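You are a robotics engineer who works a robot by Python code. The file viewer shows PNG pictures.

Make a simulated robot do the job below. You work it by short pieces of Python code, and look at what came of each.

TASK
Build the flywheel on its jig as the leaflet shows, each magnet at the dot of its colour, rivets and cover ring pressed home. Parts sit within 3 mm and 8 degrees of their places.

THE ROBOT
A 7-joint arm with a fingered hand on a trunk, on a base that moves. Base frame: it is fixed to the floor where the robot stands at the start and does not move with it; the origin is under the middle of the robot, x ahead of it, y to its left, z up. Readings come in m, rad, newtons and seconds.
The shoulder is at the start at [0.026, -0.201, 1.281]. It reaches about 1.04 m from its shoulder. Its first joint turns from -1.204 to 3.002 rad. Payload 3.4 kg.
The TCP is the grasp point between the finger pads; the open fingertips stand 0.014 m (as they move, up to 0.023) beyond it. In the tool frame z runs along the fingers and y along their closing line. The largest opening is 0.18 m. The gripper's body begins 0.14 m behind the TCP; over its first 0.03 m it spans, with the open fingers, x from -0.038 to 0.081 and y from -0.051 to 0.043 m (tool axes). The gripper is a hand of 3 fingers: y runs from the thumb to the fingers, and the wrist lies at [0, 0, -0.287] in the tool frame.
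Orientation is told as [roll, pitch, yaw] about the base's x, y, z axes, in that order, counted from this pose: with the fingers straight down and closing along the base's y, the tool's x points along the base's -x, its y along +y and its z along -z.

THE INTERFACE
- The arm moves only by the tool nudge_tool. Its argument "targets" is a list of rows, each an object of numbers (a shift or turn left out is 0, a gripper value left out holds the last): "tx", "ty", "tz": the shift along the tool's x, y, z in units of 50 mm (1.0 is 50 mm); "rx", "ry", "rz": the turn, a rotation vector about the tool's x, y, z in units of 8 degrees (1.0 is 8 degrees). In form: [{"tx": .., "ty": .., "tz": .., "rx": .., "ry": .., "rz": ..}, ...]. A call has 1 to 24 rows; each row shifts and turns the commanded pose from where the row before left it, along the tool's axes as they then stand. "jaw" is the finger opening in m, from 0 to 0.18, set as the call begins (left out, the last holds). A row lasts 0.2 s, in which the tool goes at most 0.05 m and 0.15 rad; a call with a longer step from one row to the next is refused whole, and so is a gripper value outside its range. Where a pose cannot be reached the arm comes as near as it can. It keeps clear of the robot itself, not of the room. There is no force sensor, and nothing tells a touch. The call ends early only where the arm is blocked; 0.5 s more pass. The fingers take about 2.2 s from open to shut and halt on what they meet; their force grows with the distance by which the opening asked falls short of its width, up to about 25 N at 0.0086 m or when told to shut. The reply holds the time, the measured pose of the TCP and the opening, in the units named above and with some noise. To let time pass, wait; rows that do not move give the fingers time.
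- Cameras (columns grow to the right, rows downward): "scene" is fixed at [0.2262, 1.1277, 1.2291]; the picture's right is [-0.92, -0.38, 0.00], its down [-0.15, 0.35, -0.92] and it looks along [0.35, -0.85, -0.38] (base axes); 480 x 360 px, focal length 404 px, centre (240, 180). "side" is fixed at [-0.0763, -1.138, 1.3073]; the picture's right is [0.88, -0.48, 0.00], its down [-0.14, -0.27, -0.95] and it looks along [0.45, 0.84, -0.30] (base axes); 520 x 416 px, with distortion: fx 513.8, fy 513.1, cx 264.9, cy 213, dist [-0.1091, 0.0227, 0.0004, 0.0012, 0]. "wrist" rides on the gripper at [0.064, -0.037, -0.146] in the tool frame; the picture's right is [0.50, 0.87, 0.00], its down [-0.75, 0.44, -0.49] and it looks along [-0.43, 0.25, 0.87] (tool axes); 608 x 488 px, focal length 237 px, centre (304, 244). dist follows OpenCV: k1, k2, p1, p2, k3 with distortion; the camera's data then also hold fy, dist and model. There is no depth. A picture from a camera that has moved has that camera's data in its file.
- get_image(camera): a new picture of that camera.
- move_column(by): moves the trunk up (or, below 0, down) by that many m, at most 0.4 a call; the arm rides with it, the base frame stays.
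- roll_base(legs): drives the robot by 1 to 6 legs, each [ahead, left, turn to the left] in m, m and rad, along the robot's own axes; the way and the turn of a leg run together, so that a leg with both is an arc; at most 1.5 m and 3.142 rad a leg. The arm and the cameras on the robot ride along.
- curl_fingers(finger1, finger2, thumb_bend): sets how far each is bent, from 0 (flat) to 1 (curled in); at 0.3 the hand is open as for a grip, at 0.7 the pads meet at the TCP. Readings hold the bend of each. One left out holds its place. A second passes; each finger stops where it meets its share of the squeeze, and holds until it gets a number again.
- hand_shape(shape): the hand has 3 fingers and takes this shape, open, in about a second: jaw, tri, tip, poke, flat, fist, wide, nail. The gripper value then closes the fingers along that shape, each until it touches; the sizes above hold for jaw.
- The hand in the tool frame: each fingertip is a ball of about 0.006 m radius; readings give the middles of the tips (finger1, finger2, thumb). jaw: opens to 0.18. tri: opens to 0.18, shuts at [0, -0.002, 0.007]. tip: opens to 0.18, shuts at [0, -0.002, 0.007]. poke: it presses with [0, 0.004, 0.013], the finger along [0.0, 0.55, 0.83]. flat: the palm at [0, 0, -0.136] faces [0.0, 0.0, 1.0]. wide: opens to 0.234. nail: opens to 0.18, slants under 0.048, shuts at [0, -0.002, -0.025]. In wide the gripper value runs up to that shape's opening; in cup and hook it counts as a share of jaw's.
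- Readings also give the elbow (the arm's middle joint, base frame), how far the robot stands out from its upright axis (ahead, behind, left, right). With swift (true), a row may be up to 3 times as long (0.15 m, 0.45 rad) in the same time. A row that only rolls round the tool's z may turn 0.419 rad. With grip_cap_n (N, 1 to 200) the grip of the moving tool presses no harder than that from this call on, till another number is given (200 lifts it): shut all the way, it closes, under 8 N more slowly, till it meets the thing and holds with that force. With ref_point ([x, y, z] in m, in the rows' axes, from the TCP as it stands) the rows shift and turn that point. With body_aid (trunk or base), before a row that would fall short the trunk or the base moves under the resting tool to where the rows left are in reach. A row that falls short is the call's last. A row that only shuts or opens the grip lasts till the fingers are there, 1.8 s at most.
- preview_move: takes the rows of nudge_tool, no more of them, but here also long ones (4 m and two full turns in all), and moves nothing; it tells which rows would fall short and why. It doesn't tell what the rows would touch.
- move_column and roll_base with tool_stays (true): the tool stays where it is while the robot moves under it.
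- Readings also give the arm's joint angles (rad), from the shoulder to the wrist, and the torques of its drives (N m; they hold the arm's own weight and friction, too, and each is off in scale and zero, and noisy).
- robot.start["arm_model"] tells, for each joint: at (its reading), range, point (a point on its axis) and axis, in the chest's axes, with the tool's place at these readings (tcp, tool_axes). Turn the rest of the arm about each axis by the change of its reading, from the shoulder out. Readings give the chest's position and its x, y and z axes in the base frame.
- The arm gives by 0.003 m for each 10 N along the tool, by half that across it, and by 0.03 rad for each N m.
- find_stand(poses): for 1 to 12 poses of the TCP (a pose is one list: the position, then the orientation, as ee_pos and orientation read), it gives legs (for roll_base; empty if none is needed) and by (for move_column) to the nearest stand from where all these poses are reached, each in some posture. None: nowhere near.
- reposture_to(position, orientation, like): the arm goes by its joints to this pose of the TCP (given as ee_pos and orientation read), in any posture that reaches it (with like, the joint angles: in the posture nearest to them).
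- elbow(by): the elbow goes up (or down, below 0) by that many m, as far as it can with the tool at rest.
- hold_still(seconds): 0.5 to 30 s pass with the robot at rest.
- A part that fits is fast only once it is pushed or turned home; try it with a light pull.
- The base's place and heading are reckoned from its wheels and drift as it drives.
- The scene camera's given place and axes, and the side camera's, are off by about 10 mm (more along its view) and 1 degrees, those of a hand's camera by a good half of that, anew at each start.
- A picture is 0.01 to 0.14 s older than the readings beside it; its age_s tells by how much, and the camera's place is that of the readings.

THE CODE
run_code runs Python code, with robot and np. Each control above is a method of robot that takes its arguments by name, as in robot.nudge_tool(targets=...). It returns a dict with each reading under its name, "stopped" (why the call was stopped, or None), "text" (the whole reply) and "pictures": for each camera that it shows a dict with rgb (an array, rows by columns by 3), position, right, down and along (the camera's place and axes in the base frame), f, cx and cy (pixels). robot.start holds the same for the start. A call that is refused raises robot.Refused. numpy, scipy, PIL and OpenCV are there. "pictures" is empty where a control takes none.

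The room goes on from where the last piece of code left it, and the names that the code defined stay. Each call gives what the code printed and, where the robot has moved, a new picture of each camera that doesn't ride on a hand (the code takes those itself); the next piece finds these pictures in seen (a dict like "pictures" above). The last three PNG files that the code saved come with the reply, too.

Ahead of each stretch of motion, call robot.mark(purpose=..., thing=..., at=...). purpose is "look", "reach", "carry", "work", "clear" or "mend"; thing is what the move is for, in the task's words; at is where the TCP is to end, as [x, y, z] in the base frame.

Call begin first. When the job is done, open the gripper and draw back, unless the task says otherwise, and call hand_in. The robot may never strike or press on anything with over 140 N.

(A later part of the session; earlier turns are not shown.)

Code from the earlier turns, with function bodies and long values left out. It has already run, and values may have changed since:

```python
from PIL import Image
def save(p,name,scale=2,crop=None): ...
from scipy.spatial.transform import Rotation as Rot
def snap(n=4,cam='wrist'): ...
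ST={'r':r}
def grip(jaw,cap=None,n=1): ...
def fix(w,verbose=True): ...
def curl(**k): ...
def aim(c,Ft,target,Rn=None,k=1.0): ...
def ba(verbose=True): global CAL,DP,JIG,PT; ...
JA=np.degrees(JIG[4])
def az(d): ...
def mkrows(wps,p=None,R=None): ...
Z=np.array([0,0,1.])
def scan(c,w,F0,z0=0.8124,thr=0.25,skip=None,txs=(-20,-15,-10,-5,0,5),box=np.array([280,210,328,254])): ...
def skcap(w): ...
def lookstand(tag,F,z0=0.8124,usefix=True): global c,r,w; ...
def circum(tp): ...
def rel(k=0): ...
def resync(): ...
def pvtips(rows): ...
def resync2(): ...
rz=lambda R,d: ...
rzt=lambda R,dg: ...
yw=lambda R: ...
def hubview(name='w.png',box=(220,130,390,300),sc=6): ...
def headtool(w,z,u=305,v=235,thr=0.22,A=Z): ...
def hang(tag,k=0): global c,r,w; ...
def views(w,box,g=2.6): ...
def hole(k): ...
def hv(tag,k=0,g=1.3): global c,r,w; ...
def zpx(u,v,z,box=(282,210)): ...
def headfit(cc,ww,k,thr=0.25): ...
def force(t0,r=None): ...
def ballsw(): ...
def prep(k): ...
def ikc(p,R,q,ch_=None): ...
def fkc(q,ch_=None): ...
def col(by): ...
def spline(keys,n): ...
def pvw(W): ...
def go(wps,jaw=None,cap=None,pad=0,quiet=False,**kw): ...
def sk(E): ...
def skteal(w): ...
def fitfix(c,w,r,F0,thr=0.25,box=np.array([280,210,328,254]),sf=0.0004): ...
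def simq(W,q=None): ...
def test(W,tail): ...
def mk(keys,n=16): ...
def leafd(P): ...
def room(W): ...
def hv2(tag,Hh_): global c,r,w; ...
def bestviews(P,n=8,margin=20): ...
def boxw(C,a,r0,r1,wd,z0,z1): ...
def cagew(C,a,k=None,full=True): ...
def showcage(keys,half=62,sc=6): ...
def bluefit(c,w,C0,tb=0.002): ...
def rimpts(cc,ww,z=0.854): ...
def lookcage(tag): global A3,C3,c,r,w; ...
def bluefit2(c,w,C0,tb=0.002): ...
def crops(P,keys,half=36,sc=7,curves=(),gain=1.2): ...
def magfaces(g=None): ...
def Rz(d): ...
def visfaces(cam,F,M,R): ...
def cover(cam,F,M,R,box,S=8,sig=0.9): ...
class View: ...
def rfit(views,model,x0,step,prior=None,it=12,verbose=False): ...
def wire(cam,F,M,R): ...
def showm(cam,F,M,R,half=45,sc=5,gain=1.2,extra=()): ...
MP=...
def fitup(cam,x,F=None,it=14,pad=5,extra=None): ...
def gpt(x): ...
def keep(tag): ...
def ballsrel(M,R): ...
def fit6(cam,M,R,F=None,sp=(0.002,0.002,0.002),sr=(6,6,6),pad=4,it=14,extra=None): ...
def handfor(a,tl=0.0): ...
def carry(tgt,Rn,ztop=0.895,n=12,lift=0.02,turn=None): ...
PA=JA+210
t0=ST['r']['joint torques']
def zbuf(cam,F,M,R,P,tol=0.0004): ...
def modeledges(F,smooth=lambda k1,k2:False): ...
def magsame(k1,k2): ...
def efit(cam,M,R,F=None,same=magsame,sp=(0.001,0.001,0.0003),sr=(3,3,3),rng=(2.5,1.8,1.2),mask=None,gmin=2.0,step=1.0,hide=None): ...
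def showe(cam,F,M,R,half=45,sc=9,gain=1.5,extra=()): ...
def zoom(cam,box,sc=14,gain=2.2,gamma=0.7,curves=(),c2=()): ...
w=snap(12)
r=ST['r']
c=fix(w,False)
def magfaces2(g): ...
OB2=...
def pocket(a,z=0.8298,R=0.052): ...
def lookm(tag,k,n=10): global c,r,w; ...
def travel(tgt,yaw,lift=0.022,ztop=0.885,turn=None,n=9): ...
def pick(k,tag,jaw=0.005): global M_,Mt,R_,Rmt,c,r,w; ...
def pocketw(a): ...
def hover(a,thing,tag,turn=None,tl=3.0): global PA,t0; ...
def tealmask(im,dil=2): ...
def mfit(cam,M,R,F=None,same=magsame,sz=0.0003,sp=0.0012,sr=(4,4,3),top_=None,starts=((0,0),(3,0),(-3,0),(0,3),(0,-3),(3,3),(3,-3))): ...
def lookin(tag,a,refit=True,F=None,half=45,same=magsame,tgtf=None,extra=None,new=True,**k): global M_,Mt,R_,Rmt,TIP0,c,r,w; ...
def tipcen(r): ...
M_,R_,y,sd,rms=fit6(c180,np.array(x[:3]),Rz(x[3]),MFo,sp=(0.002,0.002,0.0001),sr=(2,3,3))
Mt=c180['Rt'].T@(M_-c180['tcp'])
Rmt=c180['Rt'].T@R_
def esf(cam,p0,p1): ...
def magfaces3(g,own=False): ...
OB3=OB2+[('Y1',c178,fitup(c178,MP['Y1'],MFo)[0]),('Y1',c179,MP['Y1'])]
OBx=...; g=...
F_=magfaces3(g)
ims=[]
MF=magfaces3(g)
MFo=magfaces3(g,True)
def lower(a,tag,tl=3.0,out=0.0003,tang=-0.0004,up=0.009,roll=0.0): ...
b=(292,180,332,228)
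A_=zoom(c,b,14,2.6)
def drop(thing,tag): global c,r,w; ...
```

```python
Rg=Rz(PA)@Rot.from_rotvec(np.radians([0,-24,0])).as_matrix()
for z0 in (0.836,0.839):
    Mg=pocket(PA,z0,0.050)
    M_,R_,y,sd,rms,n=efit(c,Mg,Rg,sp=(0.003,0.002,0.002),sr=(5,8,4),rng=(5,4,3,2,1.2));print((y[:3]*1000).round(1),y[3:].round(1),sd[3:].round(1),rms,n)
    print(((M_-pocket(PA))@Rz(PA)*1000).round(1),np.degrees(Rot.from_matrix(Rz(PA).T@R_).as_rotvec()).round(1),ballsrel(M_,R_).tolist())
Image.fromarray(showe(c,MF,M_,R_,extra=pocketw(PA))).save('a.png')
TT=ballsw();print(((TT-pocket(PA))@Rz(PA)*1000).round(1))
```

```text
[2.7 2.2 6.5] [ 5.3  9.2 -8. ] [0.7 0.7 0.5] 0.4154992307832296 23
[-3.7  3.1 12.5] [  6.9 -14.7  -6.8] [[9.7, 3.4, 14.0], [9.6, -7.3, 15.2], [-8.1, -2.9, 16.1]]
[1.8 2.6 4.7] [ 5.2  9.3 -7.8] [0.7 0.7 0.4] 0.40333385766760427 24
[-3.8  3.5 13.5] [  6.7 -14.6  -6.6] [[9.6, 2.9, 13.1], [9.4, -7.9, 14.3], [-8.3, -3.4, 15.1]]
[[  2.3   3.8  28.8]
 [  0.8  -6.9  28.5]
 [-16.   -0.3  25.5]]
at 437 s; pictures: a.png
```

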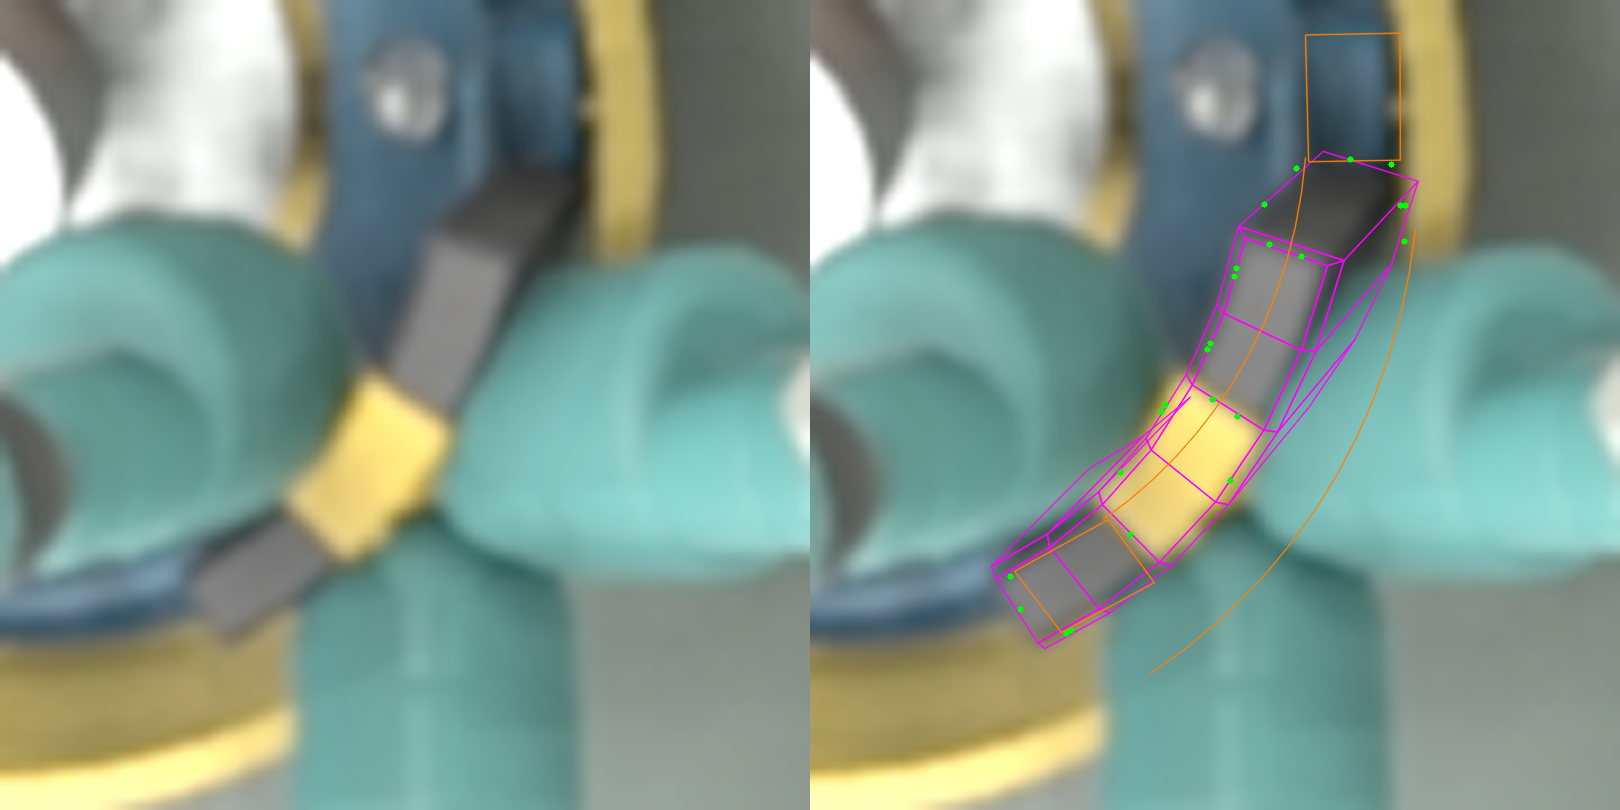

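```python
pA=ST['p'].copy();o=az(PA)
robot.mark(purpose='mend',thing='yellow magnet',at=list(pA+o*0.004))
go([(pA+o*0.001+Z*0.001,None),(pA+o*0.002+Z*0.0015,None),(pA+o*0.003+Z*0.0015,None),(pA+o*0.004+Z*0.0015,None)],jaw=0.021)
w=snap(12);r=ST['r'];c=fix(w,False);keep(185);print(((ballsw()-pocket(PA))@Rz(PA)*1000).round(1),force(t0))
bx=(254,170,340,260);Image.fromarray(np.hstack([zoom(c,bx,9,1.5),zoom(c,bx,9,1.5,curves=wire(c,MF,pocket(PA),Rz(PA)))])).save('a.png')
```

```text
t 438.8 pos [0.6065 0.0858 0.8663] err mm [ 0.3  1.6 -0.3] rot err deg [-0.03  0.08 -0.07] w 0.0214 q [ 0.92  1.73 -1.37  2.04 -1.68  1.14 -1.61] stopped None
[[ 14.   12.6  28.9]
 [ 13.6 -15.3  28.1]
 [-11.8   0.3  29.1]] [ 0.   0.4 -0.9]
at 439 s; pictures: scene, side, a.png
```

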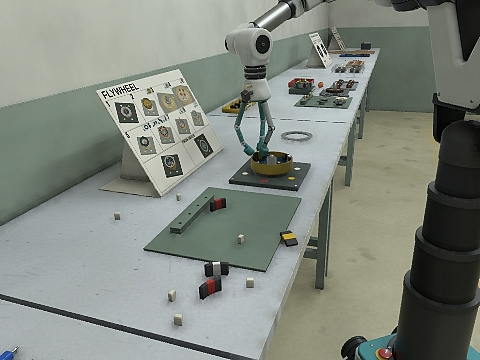

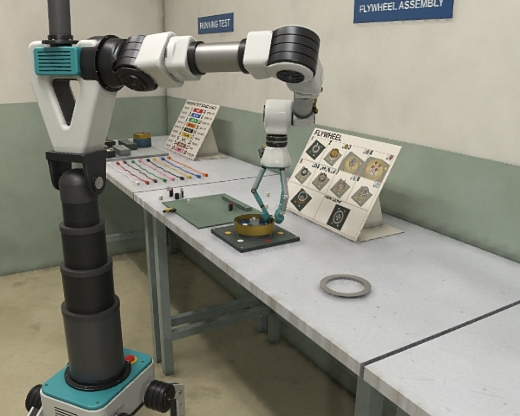

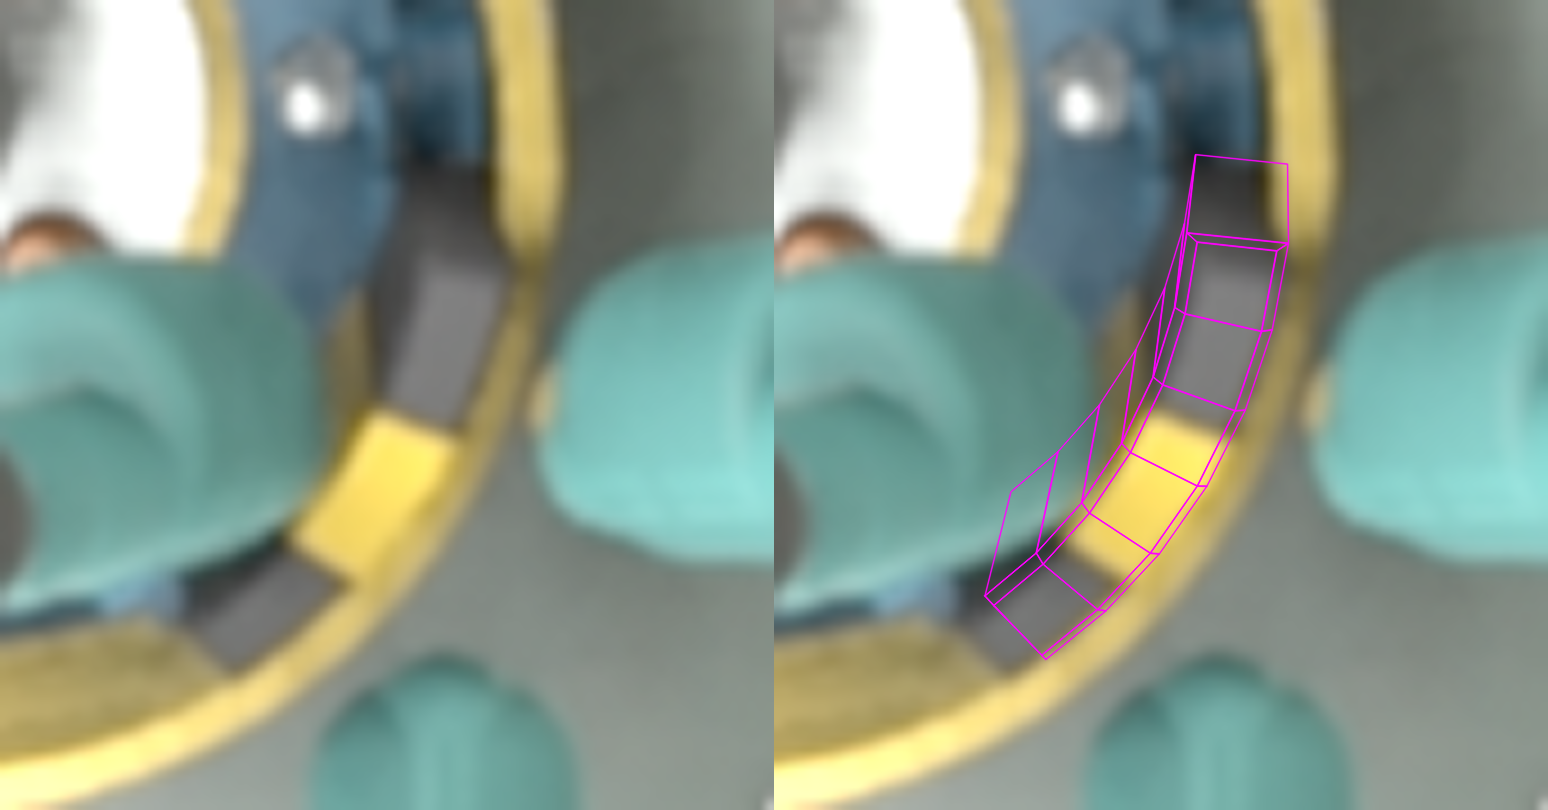

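```python
def standfit(a,starts=((0.830,0.052,0),(0.837,0.050,0),(0.837,0.0495,6)),cam=None):
    global M_,R_
    cam=c if cam is None else cam;res=[]
    for z0,R0_,le in starts:
        M2,R2,y,sd,rms,n=efit(cam,pocket(a,z0,R0_),Rz(a)@Rot.from_rotvec(np.radians([0,le,0])).as_matrix(),sp=(0.002,0.0015,0.0007),sr=(3,4,3),rng=(3.5,2.5,1.5,1.0))
        print('%.3f'%z0,((M2-pocket(a))@Rz(a)*1000).round(1),np.degrees(Rot.from_matrix(Rz(a).T@R2).as_rotvec()).round(1),'rms %.2f'%rms,n);res.append((n*(1-rms/0.7),M2,R2,efit.pts))
    res.sort(key=lambda t:-t[0]);_,M_,R_,efit.pts=res[0];Image.fromarray(showe(cam,MF,M_,R_,extra=pocketw(a))).save('a.png')
standfit(PA)
```

```text
0.830 [-2.2 -3.4  2. ] [-3.8  4.9 -4.4] rms 0.34 41
0.837 [-3.7  0.9  7.8] [ 0.8  6.2 -3.2] rms 0.32 43
0.837 [-3.7  1.   7.8] [ 0.9  6.3 -3.2] rms 0.31 43
at 439 s; pictures: a.png
```

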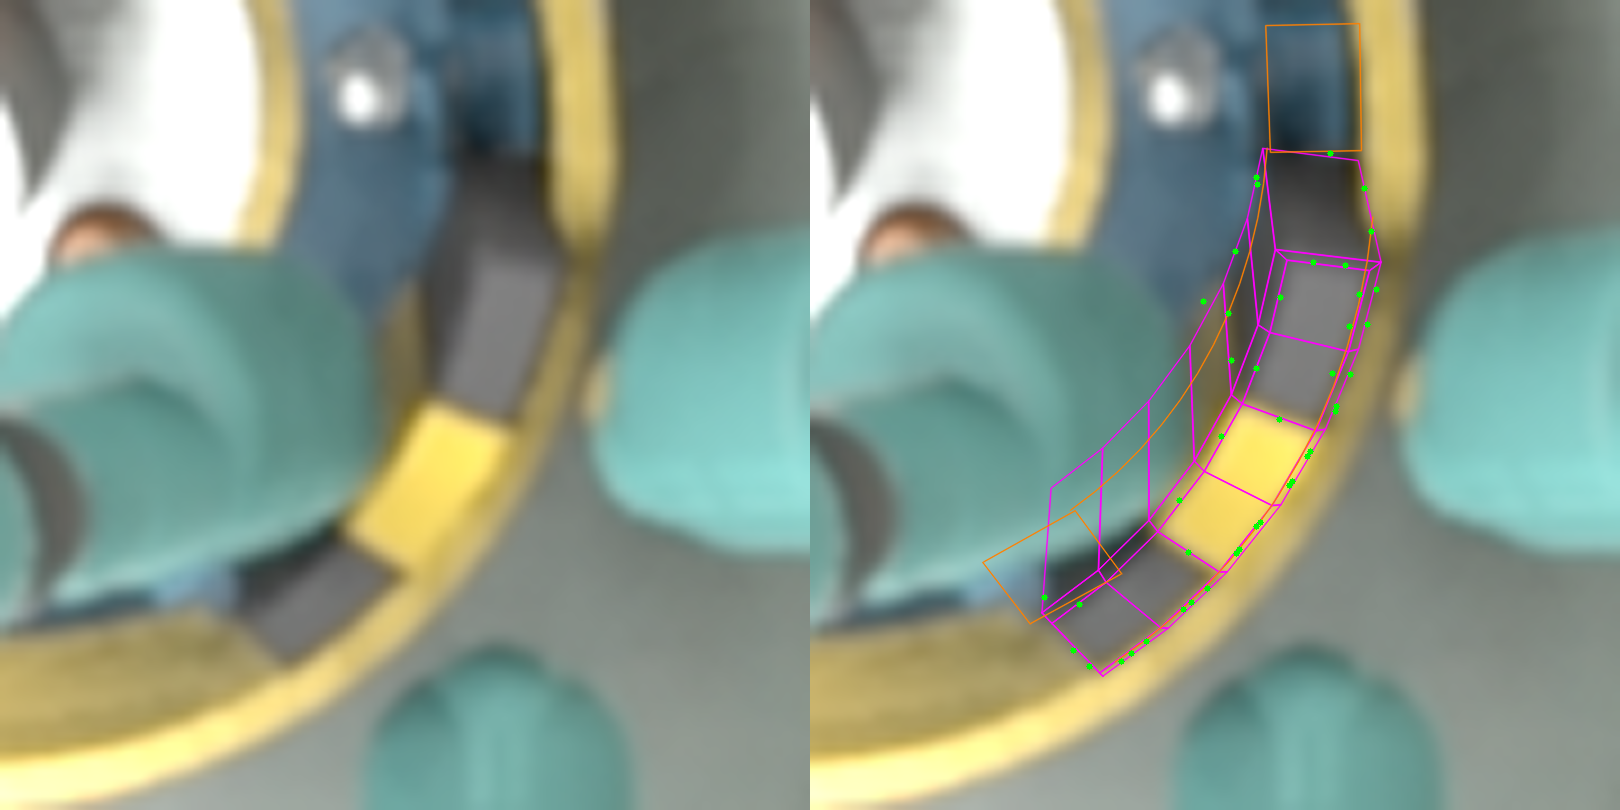

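```python
pA=ST['p'].copy();o=az(PA);t=az(PA+90)
go([(pA-o*0.001,None),(pA-o*0.002-Z*0.002,None),(pA-o*0.002-Z*0.008-t*0.0005,None),(pA-o*0.002-Z*0.0125-t*0.001,None)],jaw=0.034,cap=8,quiet=True)
t0=ST['r']['joint torques']
curl(thumb_bend=0.695)
w=snap(12);r=ST['r'];c=fix(w,False);keep(186);print(((ballsw()-pocket(PA))@Rz(PA)*1000).round(1),force(t0)@Rz(PA))
standfit(PA,((0.837,0.051,0),))
```

```text
t 441.4 pos [0.6037 0.088  0.854 ] err mm [-0.3  3.7 -0.1] rot err deg [-0.    0.13 -0.07] w 0.0152 q [ 0.91  1.72 -1.38  2.03 -1.7   1.12 -1.59] stopped None
tips [[0.0193, 0.012, 0.0065], [-0.0219, 0.0118, 0.0074], [0.0004, -0.0115, 0.0084]] [0.63, 0.62, 0.69]
[[ 14.3  18.5  16.5]
 [ 13.1 -22.6  16.3]
 [ -9.7   0.2  15.2]] [-2.0682  0.4925 -1.    ]
0.837 [-3.5  0.7  6.4] [-2.6  4.7 -0.9] rms 0.38 44
at 441 s; pictures: scene, side, a.png
```

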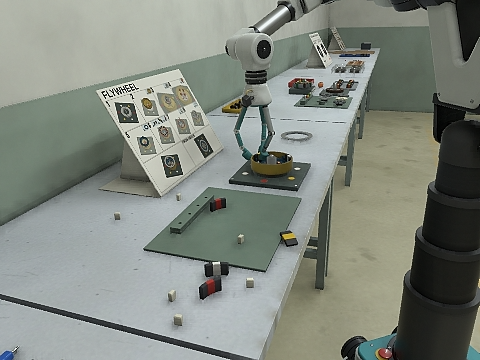

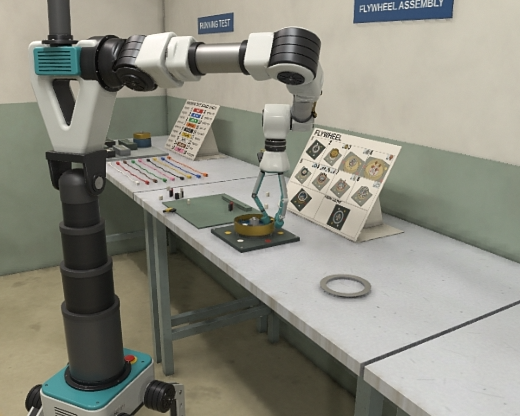

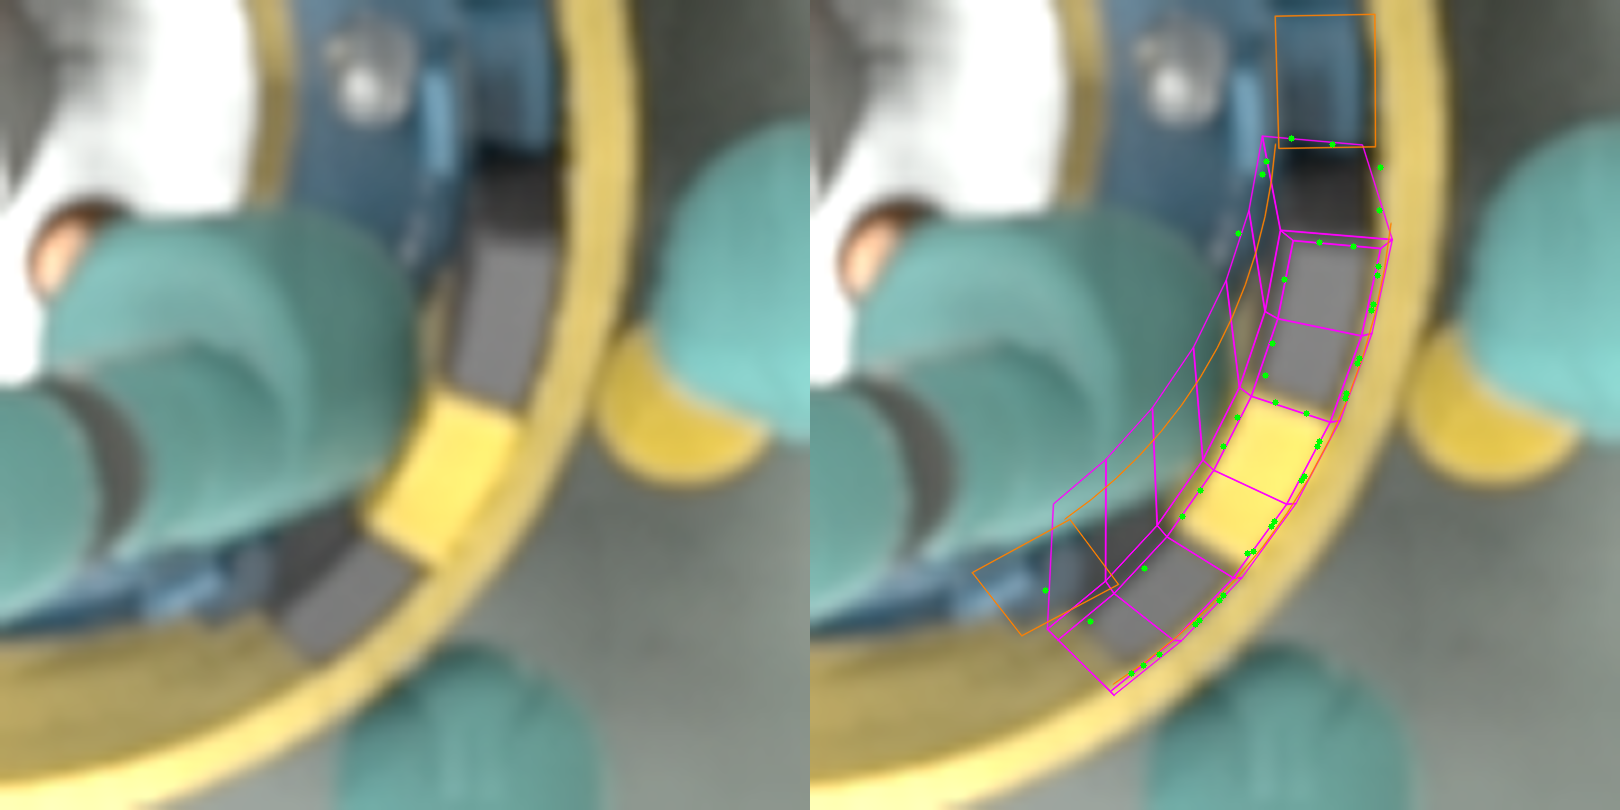

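```python
standfit(PA,((0.830,0.052,0),(0.833,0.051,0)))
robot.mark(purpose='clear',thing='yellow magnet',at=list(ST['p']))
curl(thumb_bend=0.655)
w=snap(12);r=ST['r'];c=fix(w,False);keep(187)
standfit(PA,((0.830,0.052,0),(0.833,0.051,0)))
```

```text
0.830 [-1.5 -0.7  0.2] [-1.1  3.5  1.1] rms 0.38 43
0.833 [-2.2 -0.1  2.3] [-1.2  3.7  0.6] rms 0.38 42
t 442.3 pos [0.605  0.086  0.8542] err mm [1.  1.7 0.1] rot err deg [ 0.02  0.05 -0.18] w 0.021 q [ 0.91  1.72 -1.38  2.03 -1.7   1.12 -1.59] stopped None
tips [[0.0193, 0.012, 0.0065], [-0.0219, 0.0118, 0.0074], [0.0004, -0.0179, 0.0075]] [0.63, 0.62, 0.65]
0.830 [-0.8 -0.4  0.5] [-0.7  1.5  1.6] rms 0.41 52
0.833 [-1.   0.3  2.3] [-0.6  1.   1.5] rms 0.42 52
at 442 s; pictures: scene, side, a.png
```

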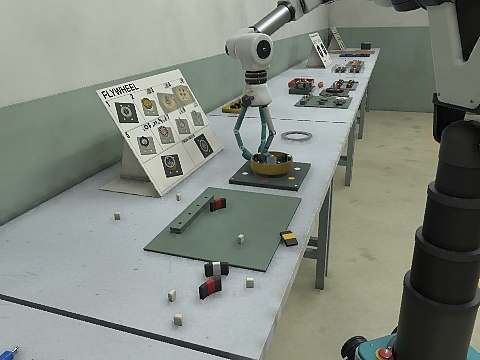

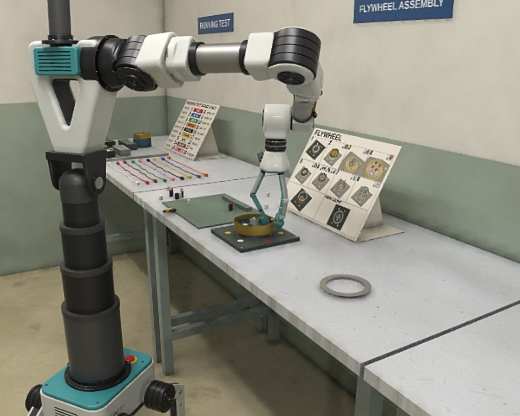

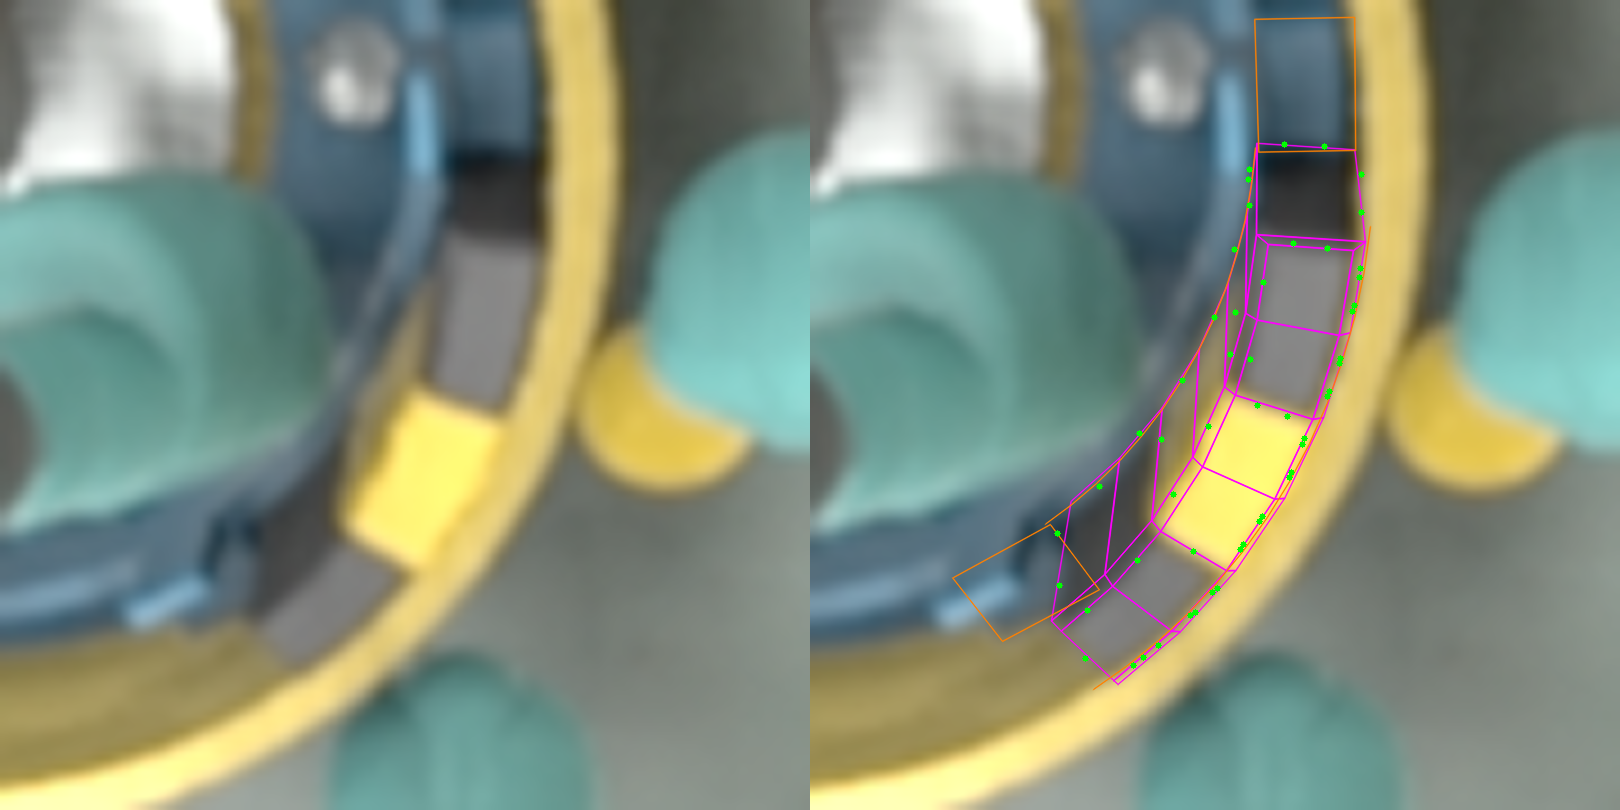

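```python
CUP=np.array([JIG[0]-0.0005,JIG[1]+0.0002,0.852]);CAGE=np.r_[CUP[:2],0.8278];GD=0.0027
x=MP['R1'];tgt=gpt(x)+Z*(0.0073+0.018)
W=travel(tgt,x[3]+270,lift=0.026);print(np.array([w_[0] for w_ in W]).round(3)[::2],len(mkrows(W)[0]))
robot.mark(purpose='reach',thing='red magnet',at=list(gpt(x)+Z*0.0073))
go(W,jaw=0.032,cap=8)
x=lookm(188,'R1');save(w,'b.png',2)
```

```text
[[0.604 0.084 0.88 ]
 [0.605 0.126 0.883]
 [0.606 0.22  0.885]
 [0.608 0.318 0.885]
 [0.609 0.37  0.865]] 13
t 446.1 pos [0.6098 0.3713 0.8509] err mm [1.2 0.5 0.3] rot err deg [ 0.22 -0.08  0.02] w 0.0335 q [ 1.1   0.97 -1.31  1.77 -1.87  1.48 -1.06] stopped None
R1 [  0.6059   0.3695   0.806  -34.4964] rms 3.1 tcp-grip (out,tang,up) [ 0.4  3.9 17.4] yaw err -0.5 balls [[14.3, 22.8, 37.1], [14.4, -16.8, 36.4], [-19.5, 3.8, 36.5]]
at 446 s; pictures: scene, side, a.png, b.png
```

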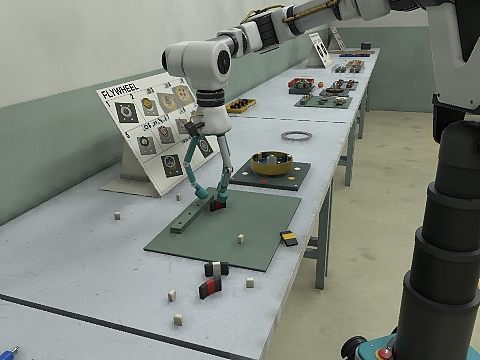

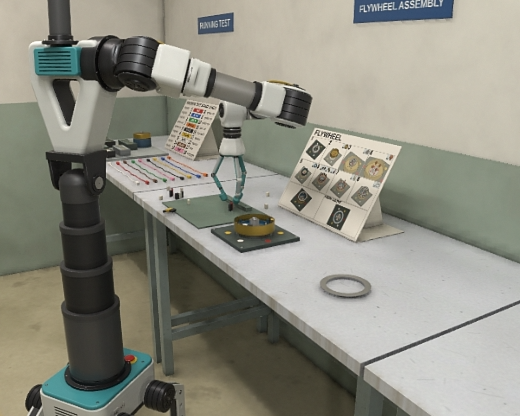

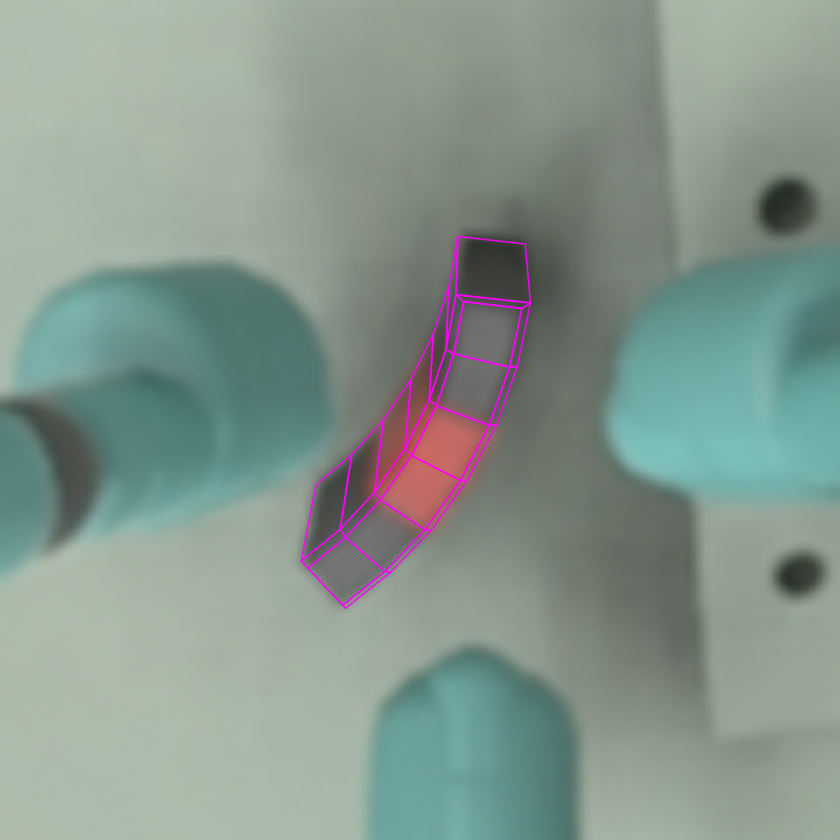

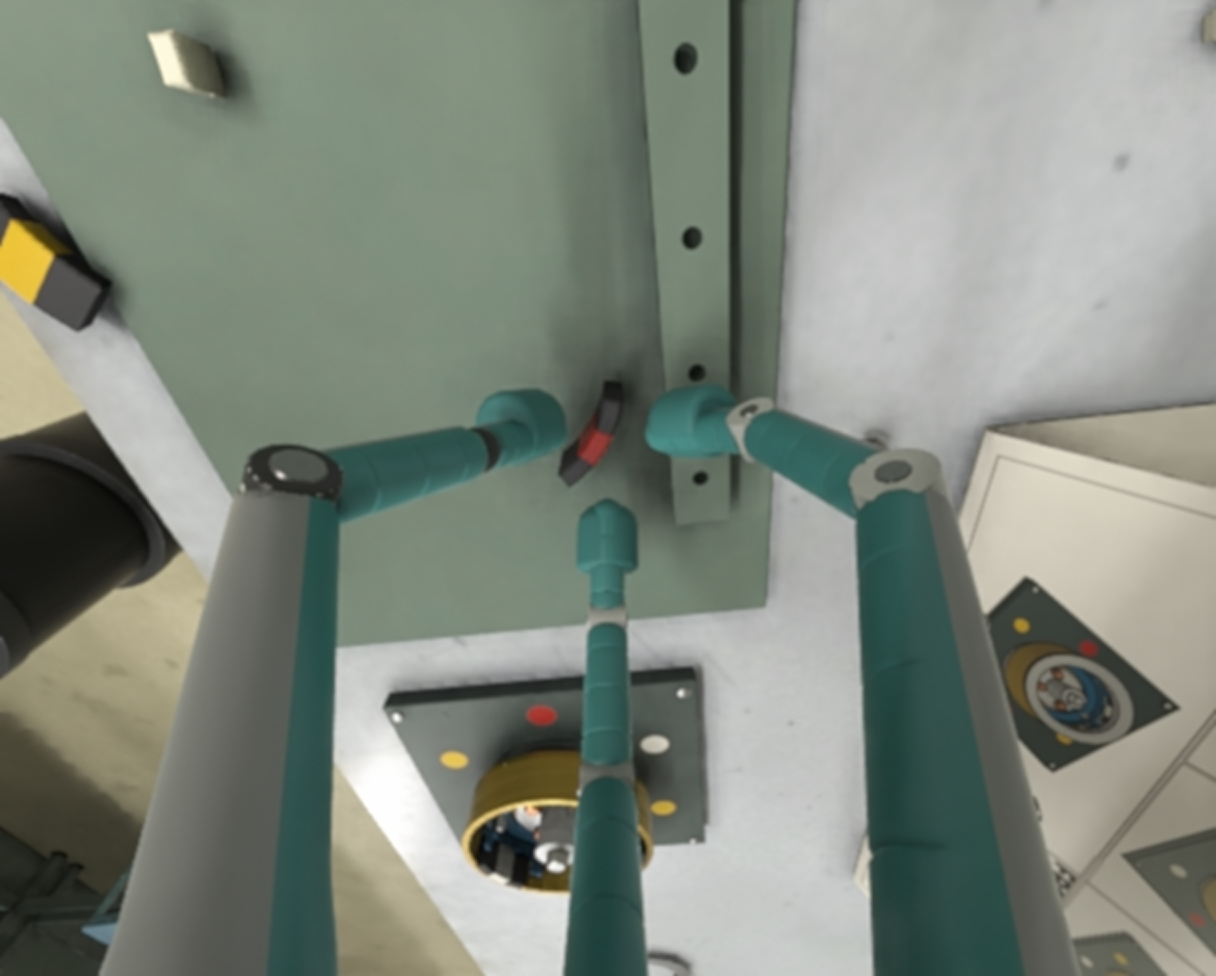

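```python
Mt=None
pick('R1',189)
if Mt is not None:
    TIP0=tipcen(r);Image.open('a.png').save('b.png')
    hover(JA-90,'red magnet',191,tl=7)
```

```text
R1 [  0.606    0.3693   0.806  -34.5646] rms 2.8 tcp-grip (out,tang,up) [ 0.4 -0.7  0.2] yaw err -0.0 balls [[10.8, 14.2, 19.7], [11.7, -15.7, 19.0], [-15.3, -0.6, 19.9]]
t 448.6 pos [0.6065 0.3669 0.8332] err mm [ 0.4 -1.  -0.1] rot err deg [ 0.05 -0.03 -0.01] w 0.0101 q [ 1.07  0.97 -1.32  1.77 -1.89  1.45 -1.07] stopped None
tips [[0.0044, 0.0041, 0.005], [-0.006, 0.0056, 0.0062], [-0.0006, -0.0091, 0.0069]] [0.7, 0.7, 0.67]
in hand [0.1 0.8 0.1] [ 1.3 -1.7  3.9] 2.8 [[6.8, 2.4, 21.5], [7.6, -8.1, 20.5], [-6.8, -1.7, 20.1]]
14 rows, yaw 178
t 451.9 pos [0.5544 0.0636 0.884 ] err mm [-0.4 -0.3  0.7] rot err deg [0.04 0.38 0.04] w 0.01 q [ 0.89  1.8  -1.34  2.2  -1.74  1.22 -0.39] stopped None
12.7:[-0.2  0.7  0.8] | 12.6:[0.1 0.5 1.1] | 12.6:[-0.2  0.5  0.9] | 12.6:[0.1 0.6 0.9]
rms 0.33 24
foot (out,tang,up) [-5.4 -0.7 27.2] turn (roll,out-lean,yaw) [-0.8 -6.2  0.9] balls over rim [26.5 27.  24. ] F(o,t,z) [0. 0. 0.] [[0.0057, 0.0035, 0.0057], [-0.0057, 0.0032, 0.0054], [-0.0005, -0.0115, 0.0069]]
at 452 s; pictures: scene, side, b.png, a.png
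```

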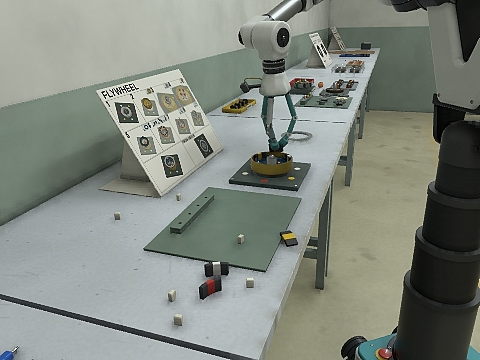

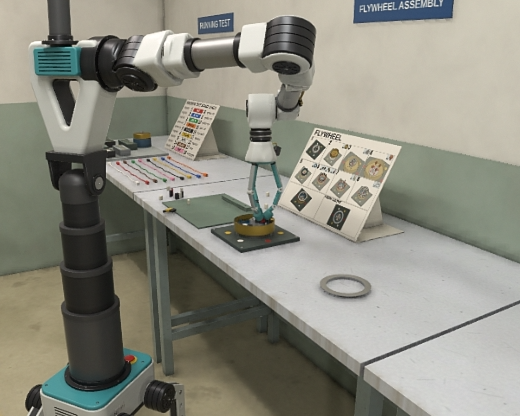

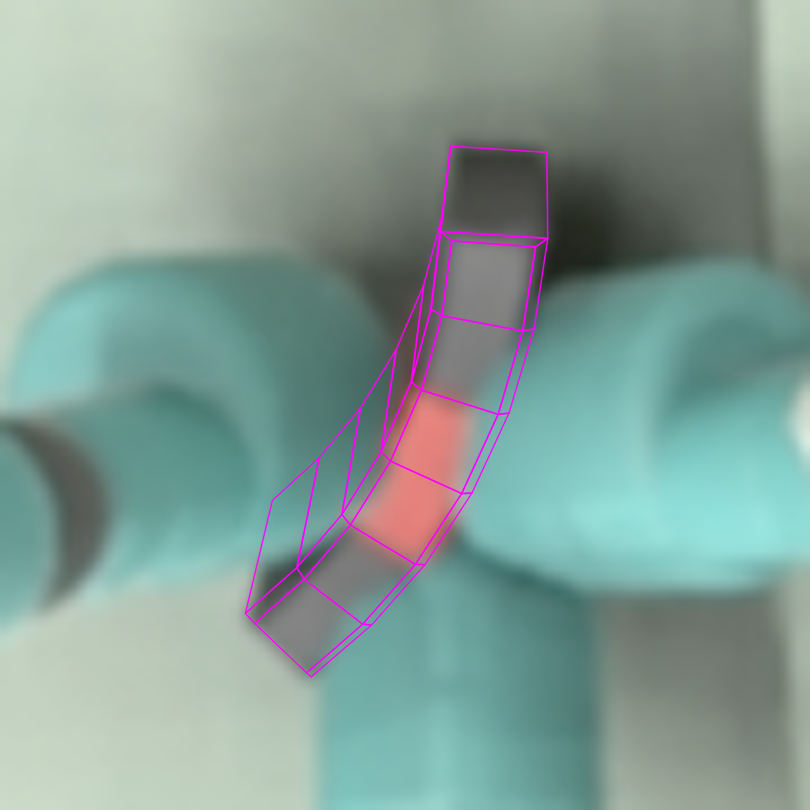

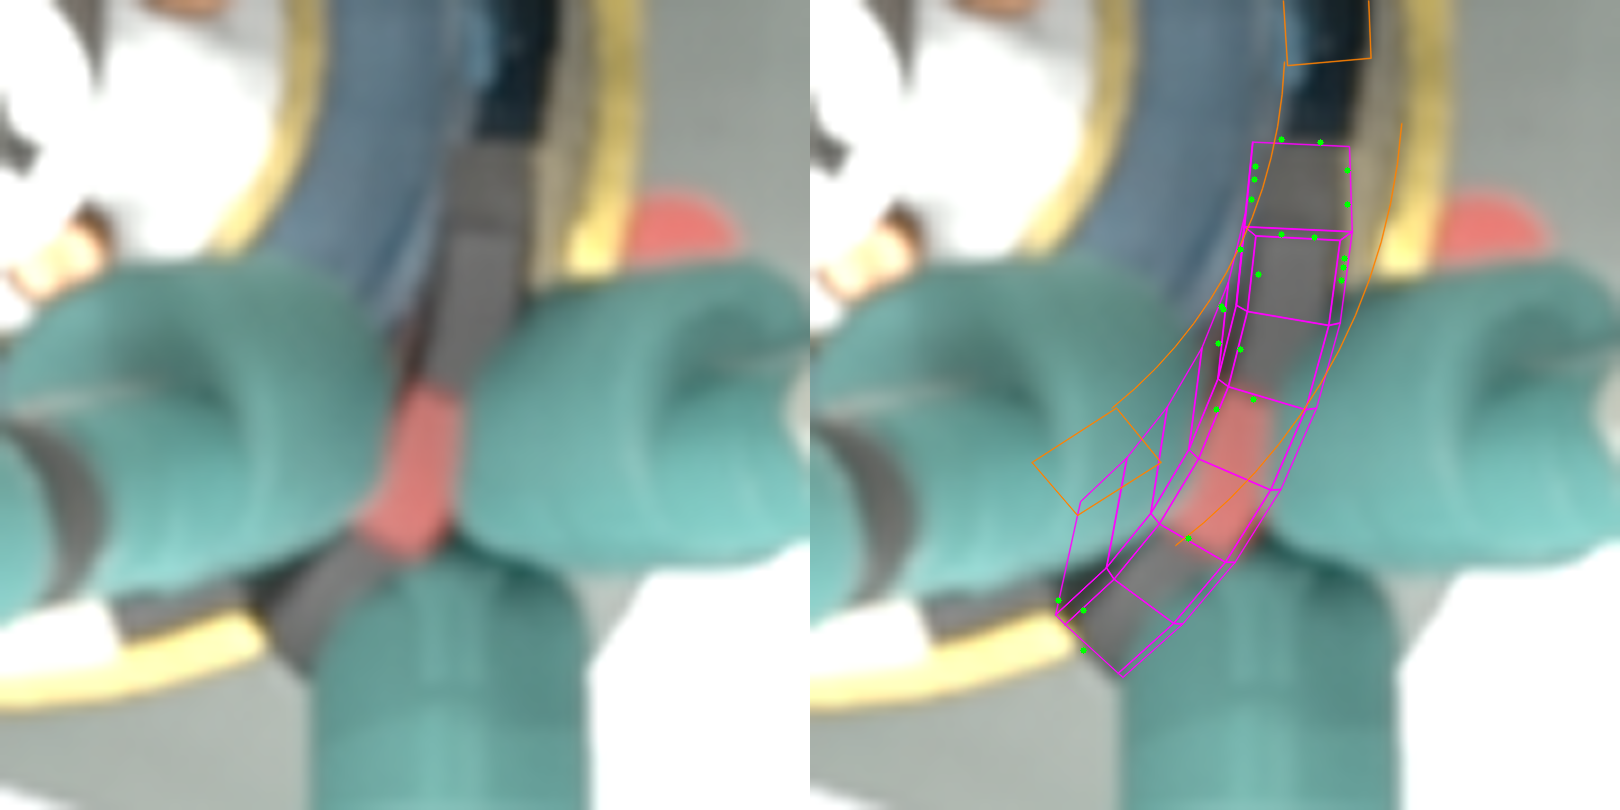

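```python
lower(PA,192,tl=7,out=0.0002,tang=0.0,up=0.0088)
```

```text
foot (out,tang,up) [ 0.8 -0.   8.3] turn (roll,out-lean,yaw) [ 0.2 -6.8 -0.2] balls over rim [7.7 7.9 4.9] F(o,t,z) [-0.6  0.1  2.6] [[0.0057, 0.0035, 0.0057], [-0.0057, 0.0032, 0.0054], [-0.0005, -0.0115, 0.0069]]
at 453 s; pictures: scene, side, a.png, b.png
```

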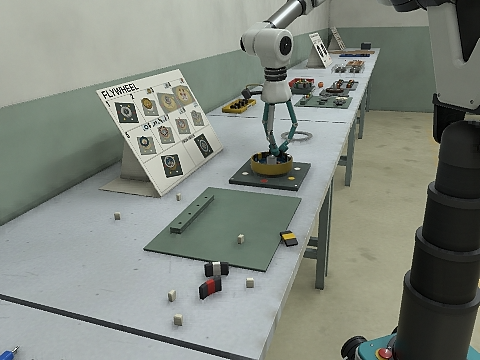

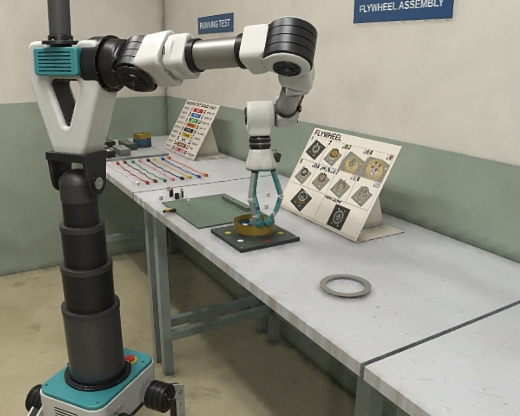

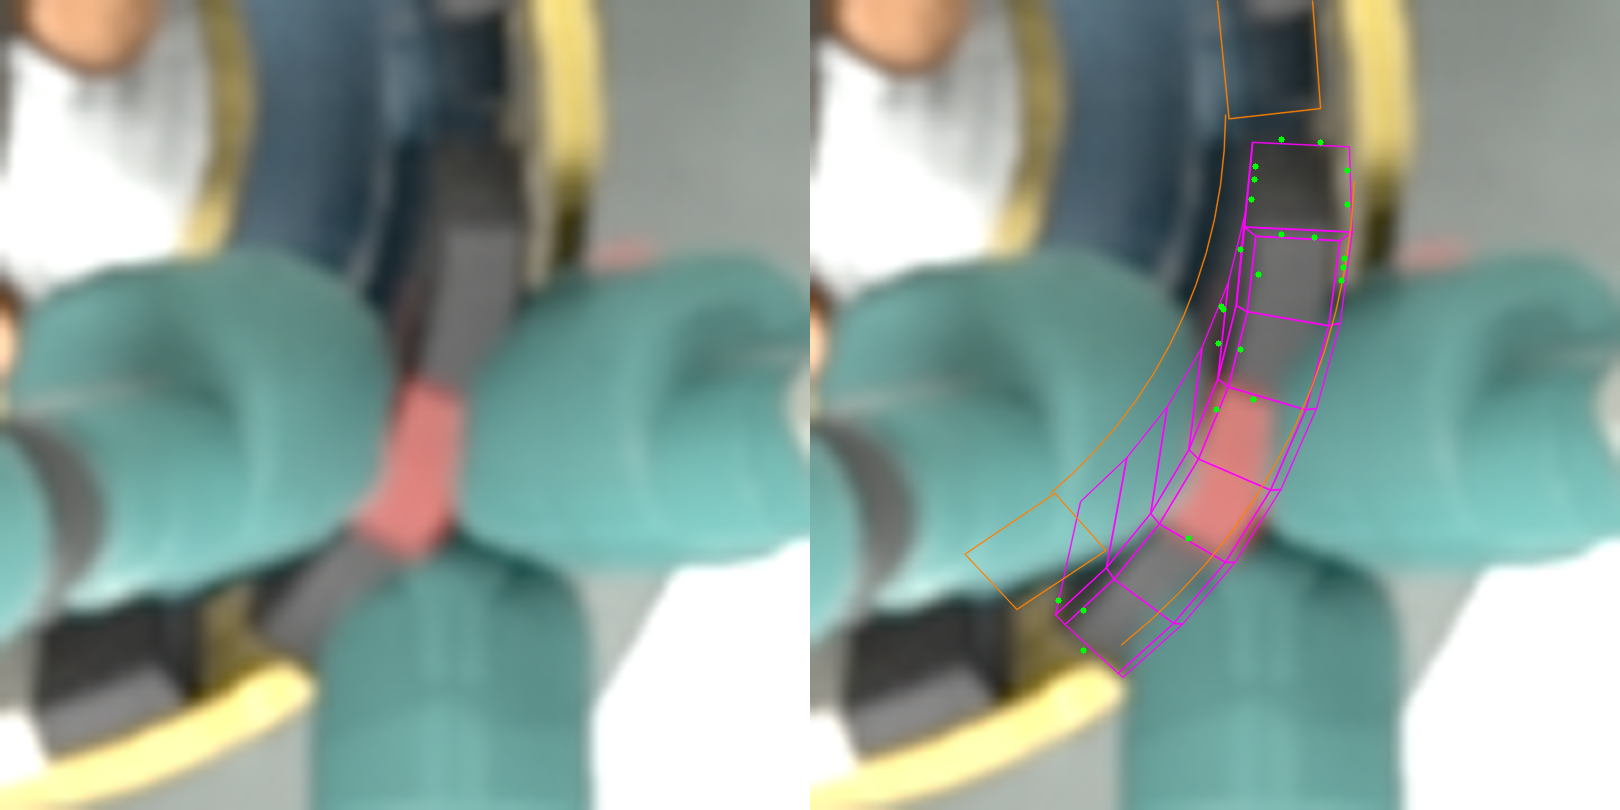

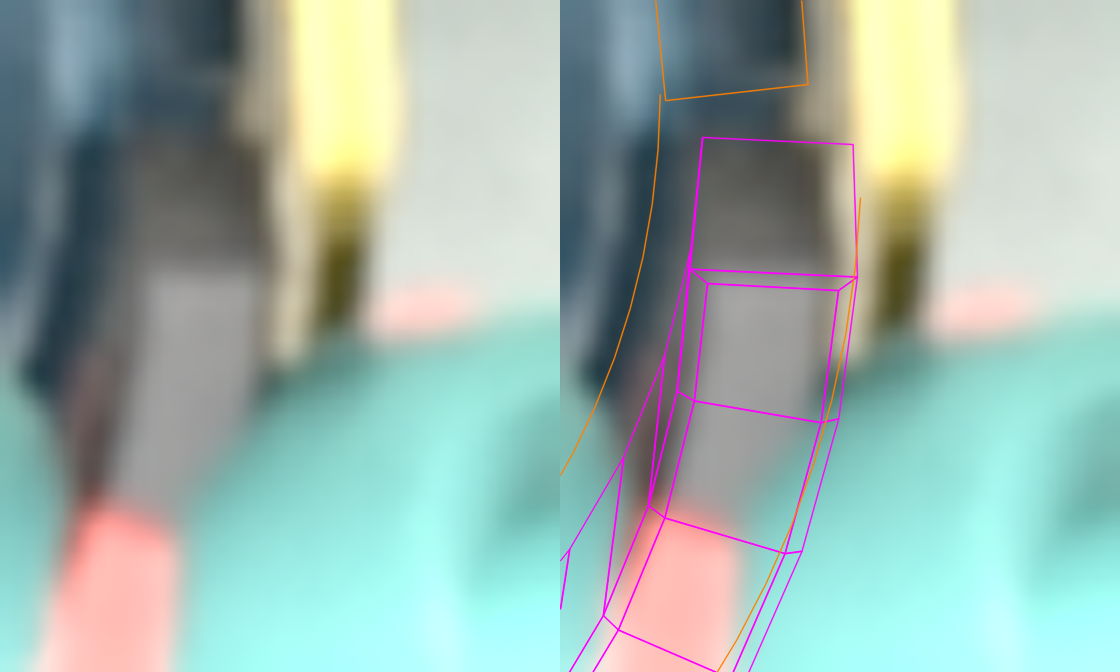

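```python
go([(ST['p']+az(PA+90)*0.0007-az(PA)*0.0002-Z*0.0019,None)],quiet=True)
lookin(193,PA,refit=False);b=(292,180,332,228);A_=zoom(c,b,14,2.6)
def drop(thing,tag):
    global w,c,r
    robot.mark(purpose='clear',thing=thing,at=list(ST['p']))
    grip(0.022,8)
    w=snap(12);r=ST['r'];c=fix(w,False);keep(tag);standfit(PA)
drop('red magnet',194)
Image.fromarray(np.hstack([A_,zoom(c,b,14,2.6)])).save('b.png')
```

```text
foot (out,tang,up) [0.6 0.1 7.5] turn (roll,out-lean,yaw) [ 0.3 -6.8 -0.2] balls over rim [6.9 7.1 4.1] F(o,t,z) [ 0.6 -0.7  5. ] [[0.0057, 0.0035, 0.0057], [-0.0057, 0.0032, 0.0054], [-0.0005, -0.0115, 0.0069]]
t 455.0 pos [0.5559 0.0605 0.8649] err mm [-0.1  1.5  1.9] rot err deg [ 0.29  0.05 -0.1 ] w 0.0208 q [ 0.87  1.78 -1.36  2.19 -1.8   1.18 -0.34] stopped None
tips [[0.0141, 0.007, 0.0064], [-0.0102, 0.0075, 0.0056], [-0.0001, -0.015, 0.007]] [0.66, 0.67, 0.65]
0.830 [ 0.1 -2.1  1.2] [-6.1 -0.4 -1.7] rms 0.33 37
0.837 [-0.8 -0.5  6. ] [-8.2 -1.8 -1.4] rms 0.34 37
0.837 [-0.8 -0.5  6.1] [-8.2 -1.8 -1.5] rms 0.33 39
at 455 s; pictures: scene, side, a.png, b.png
```

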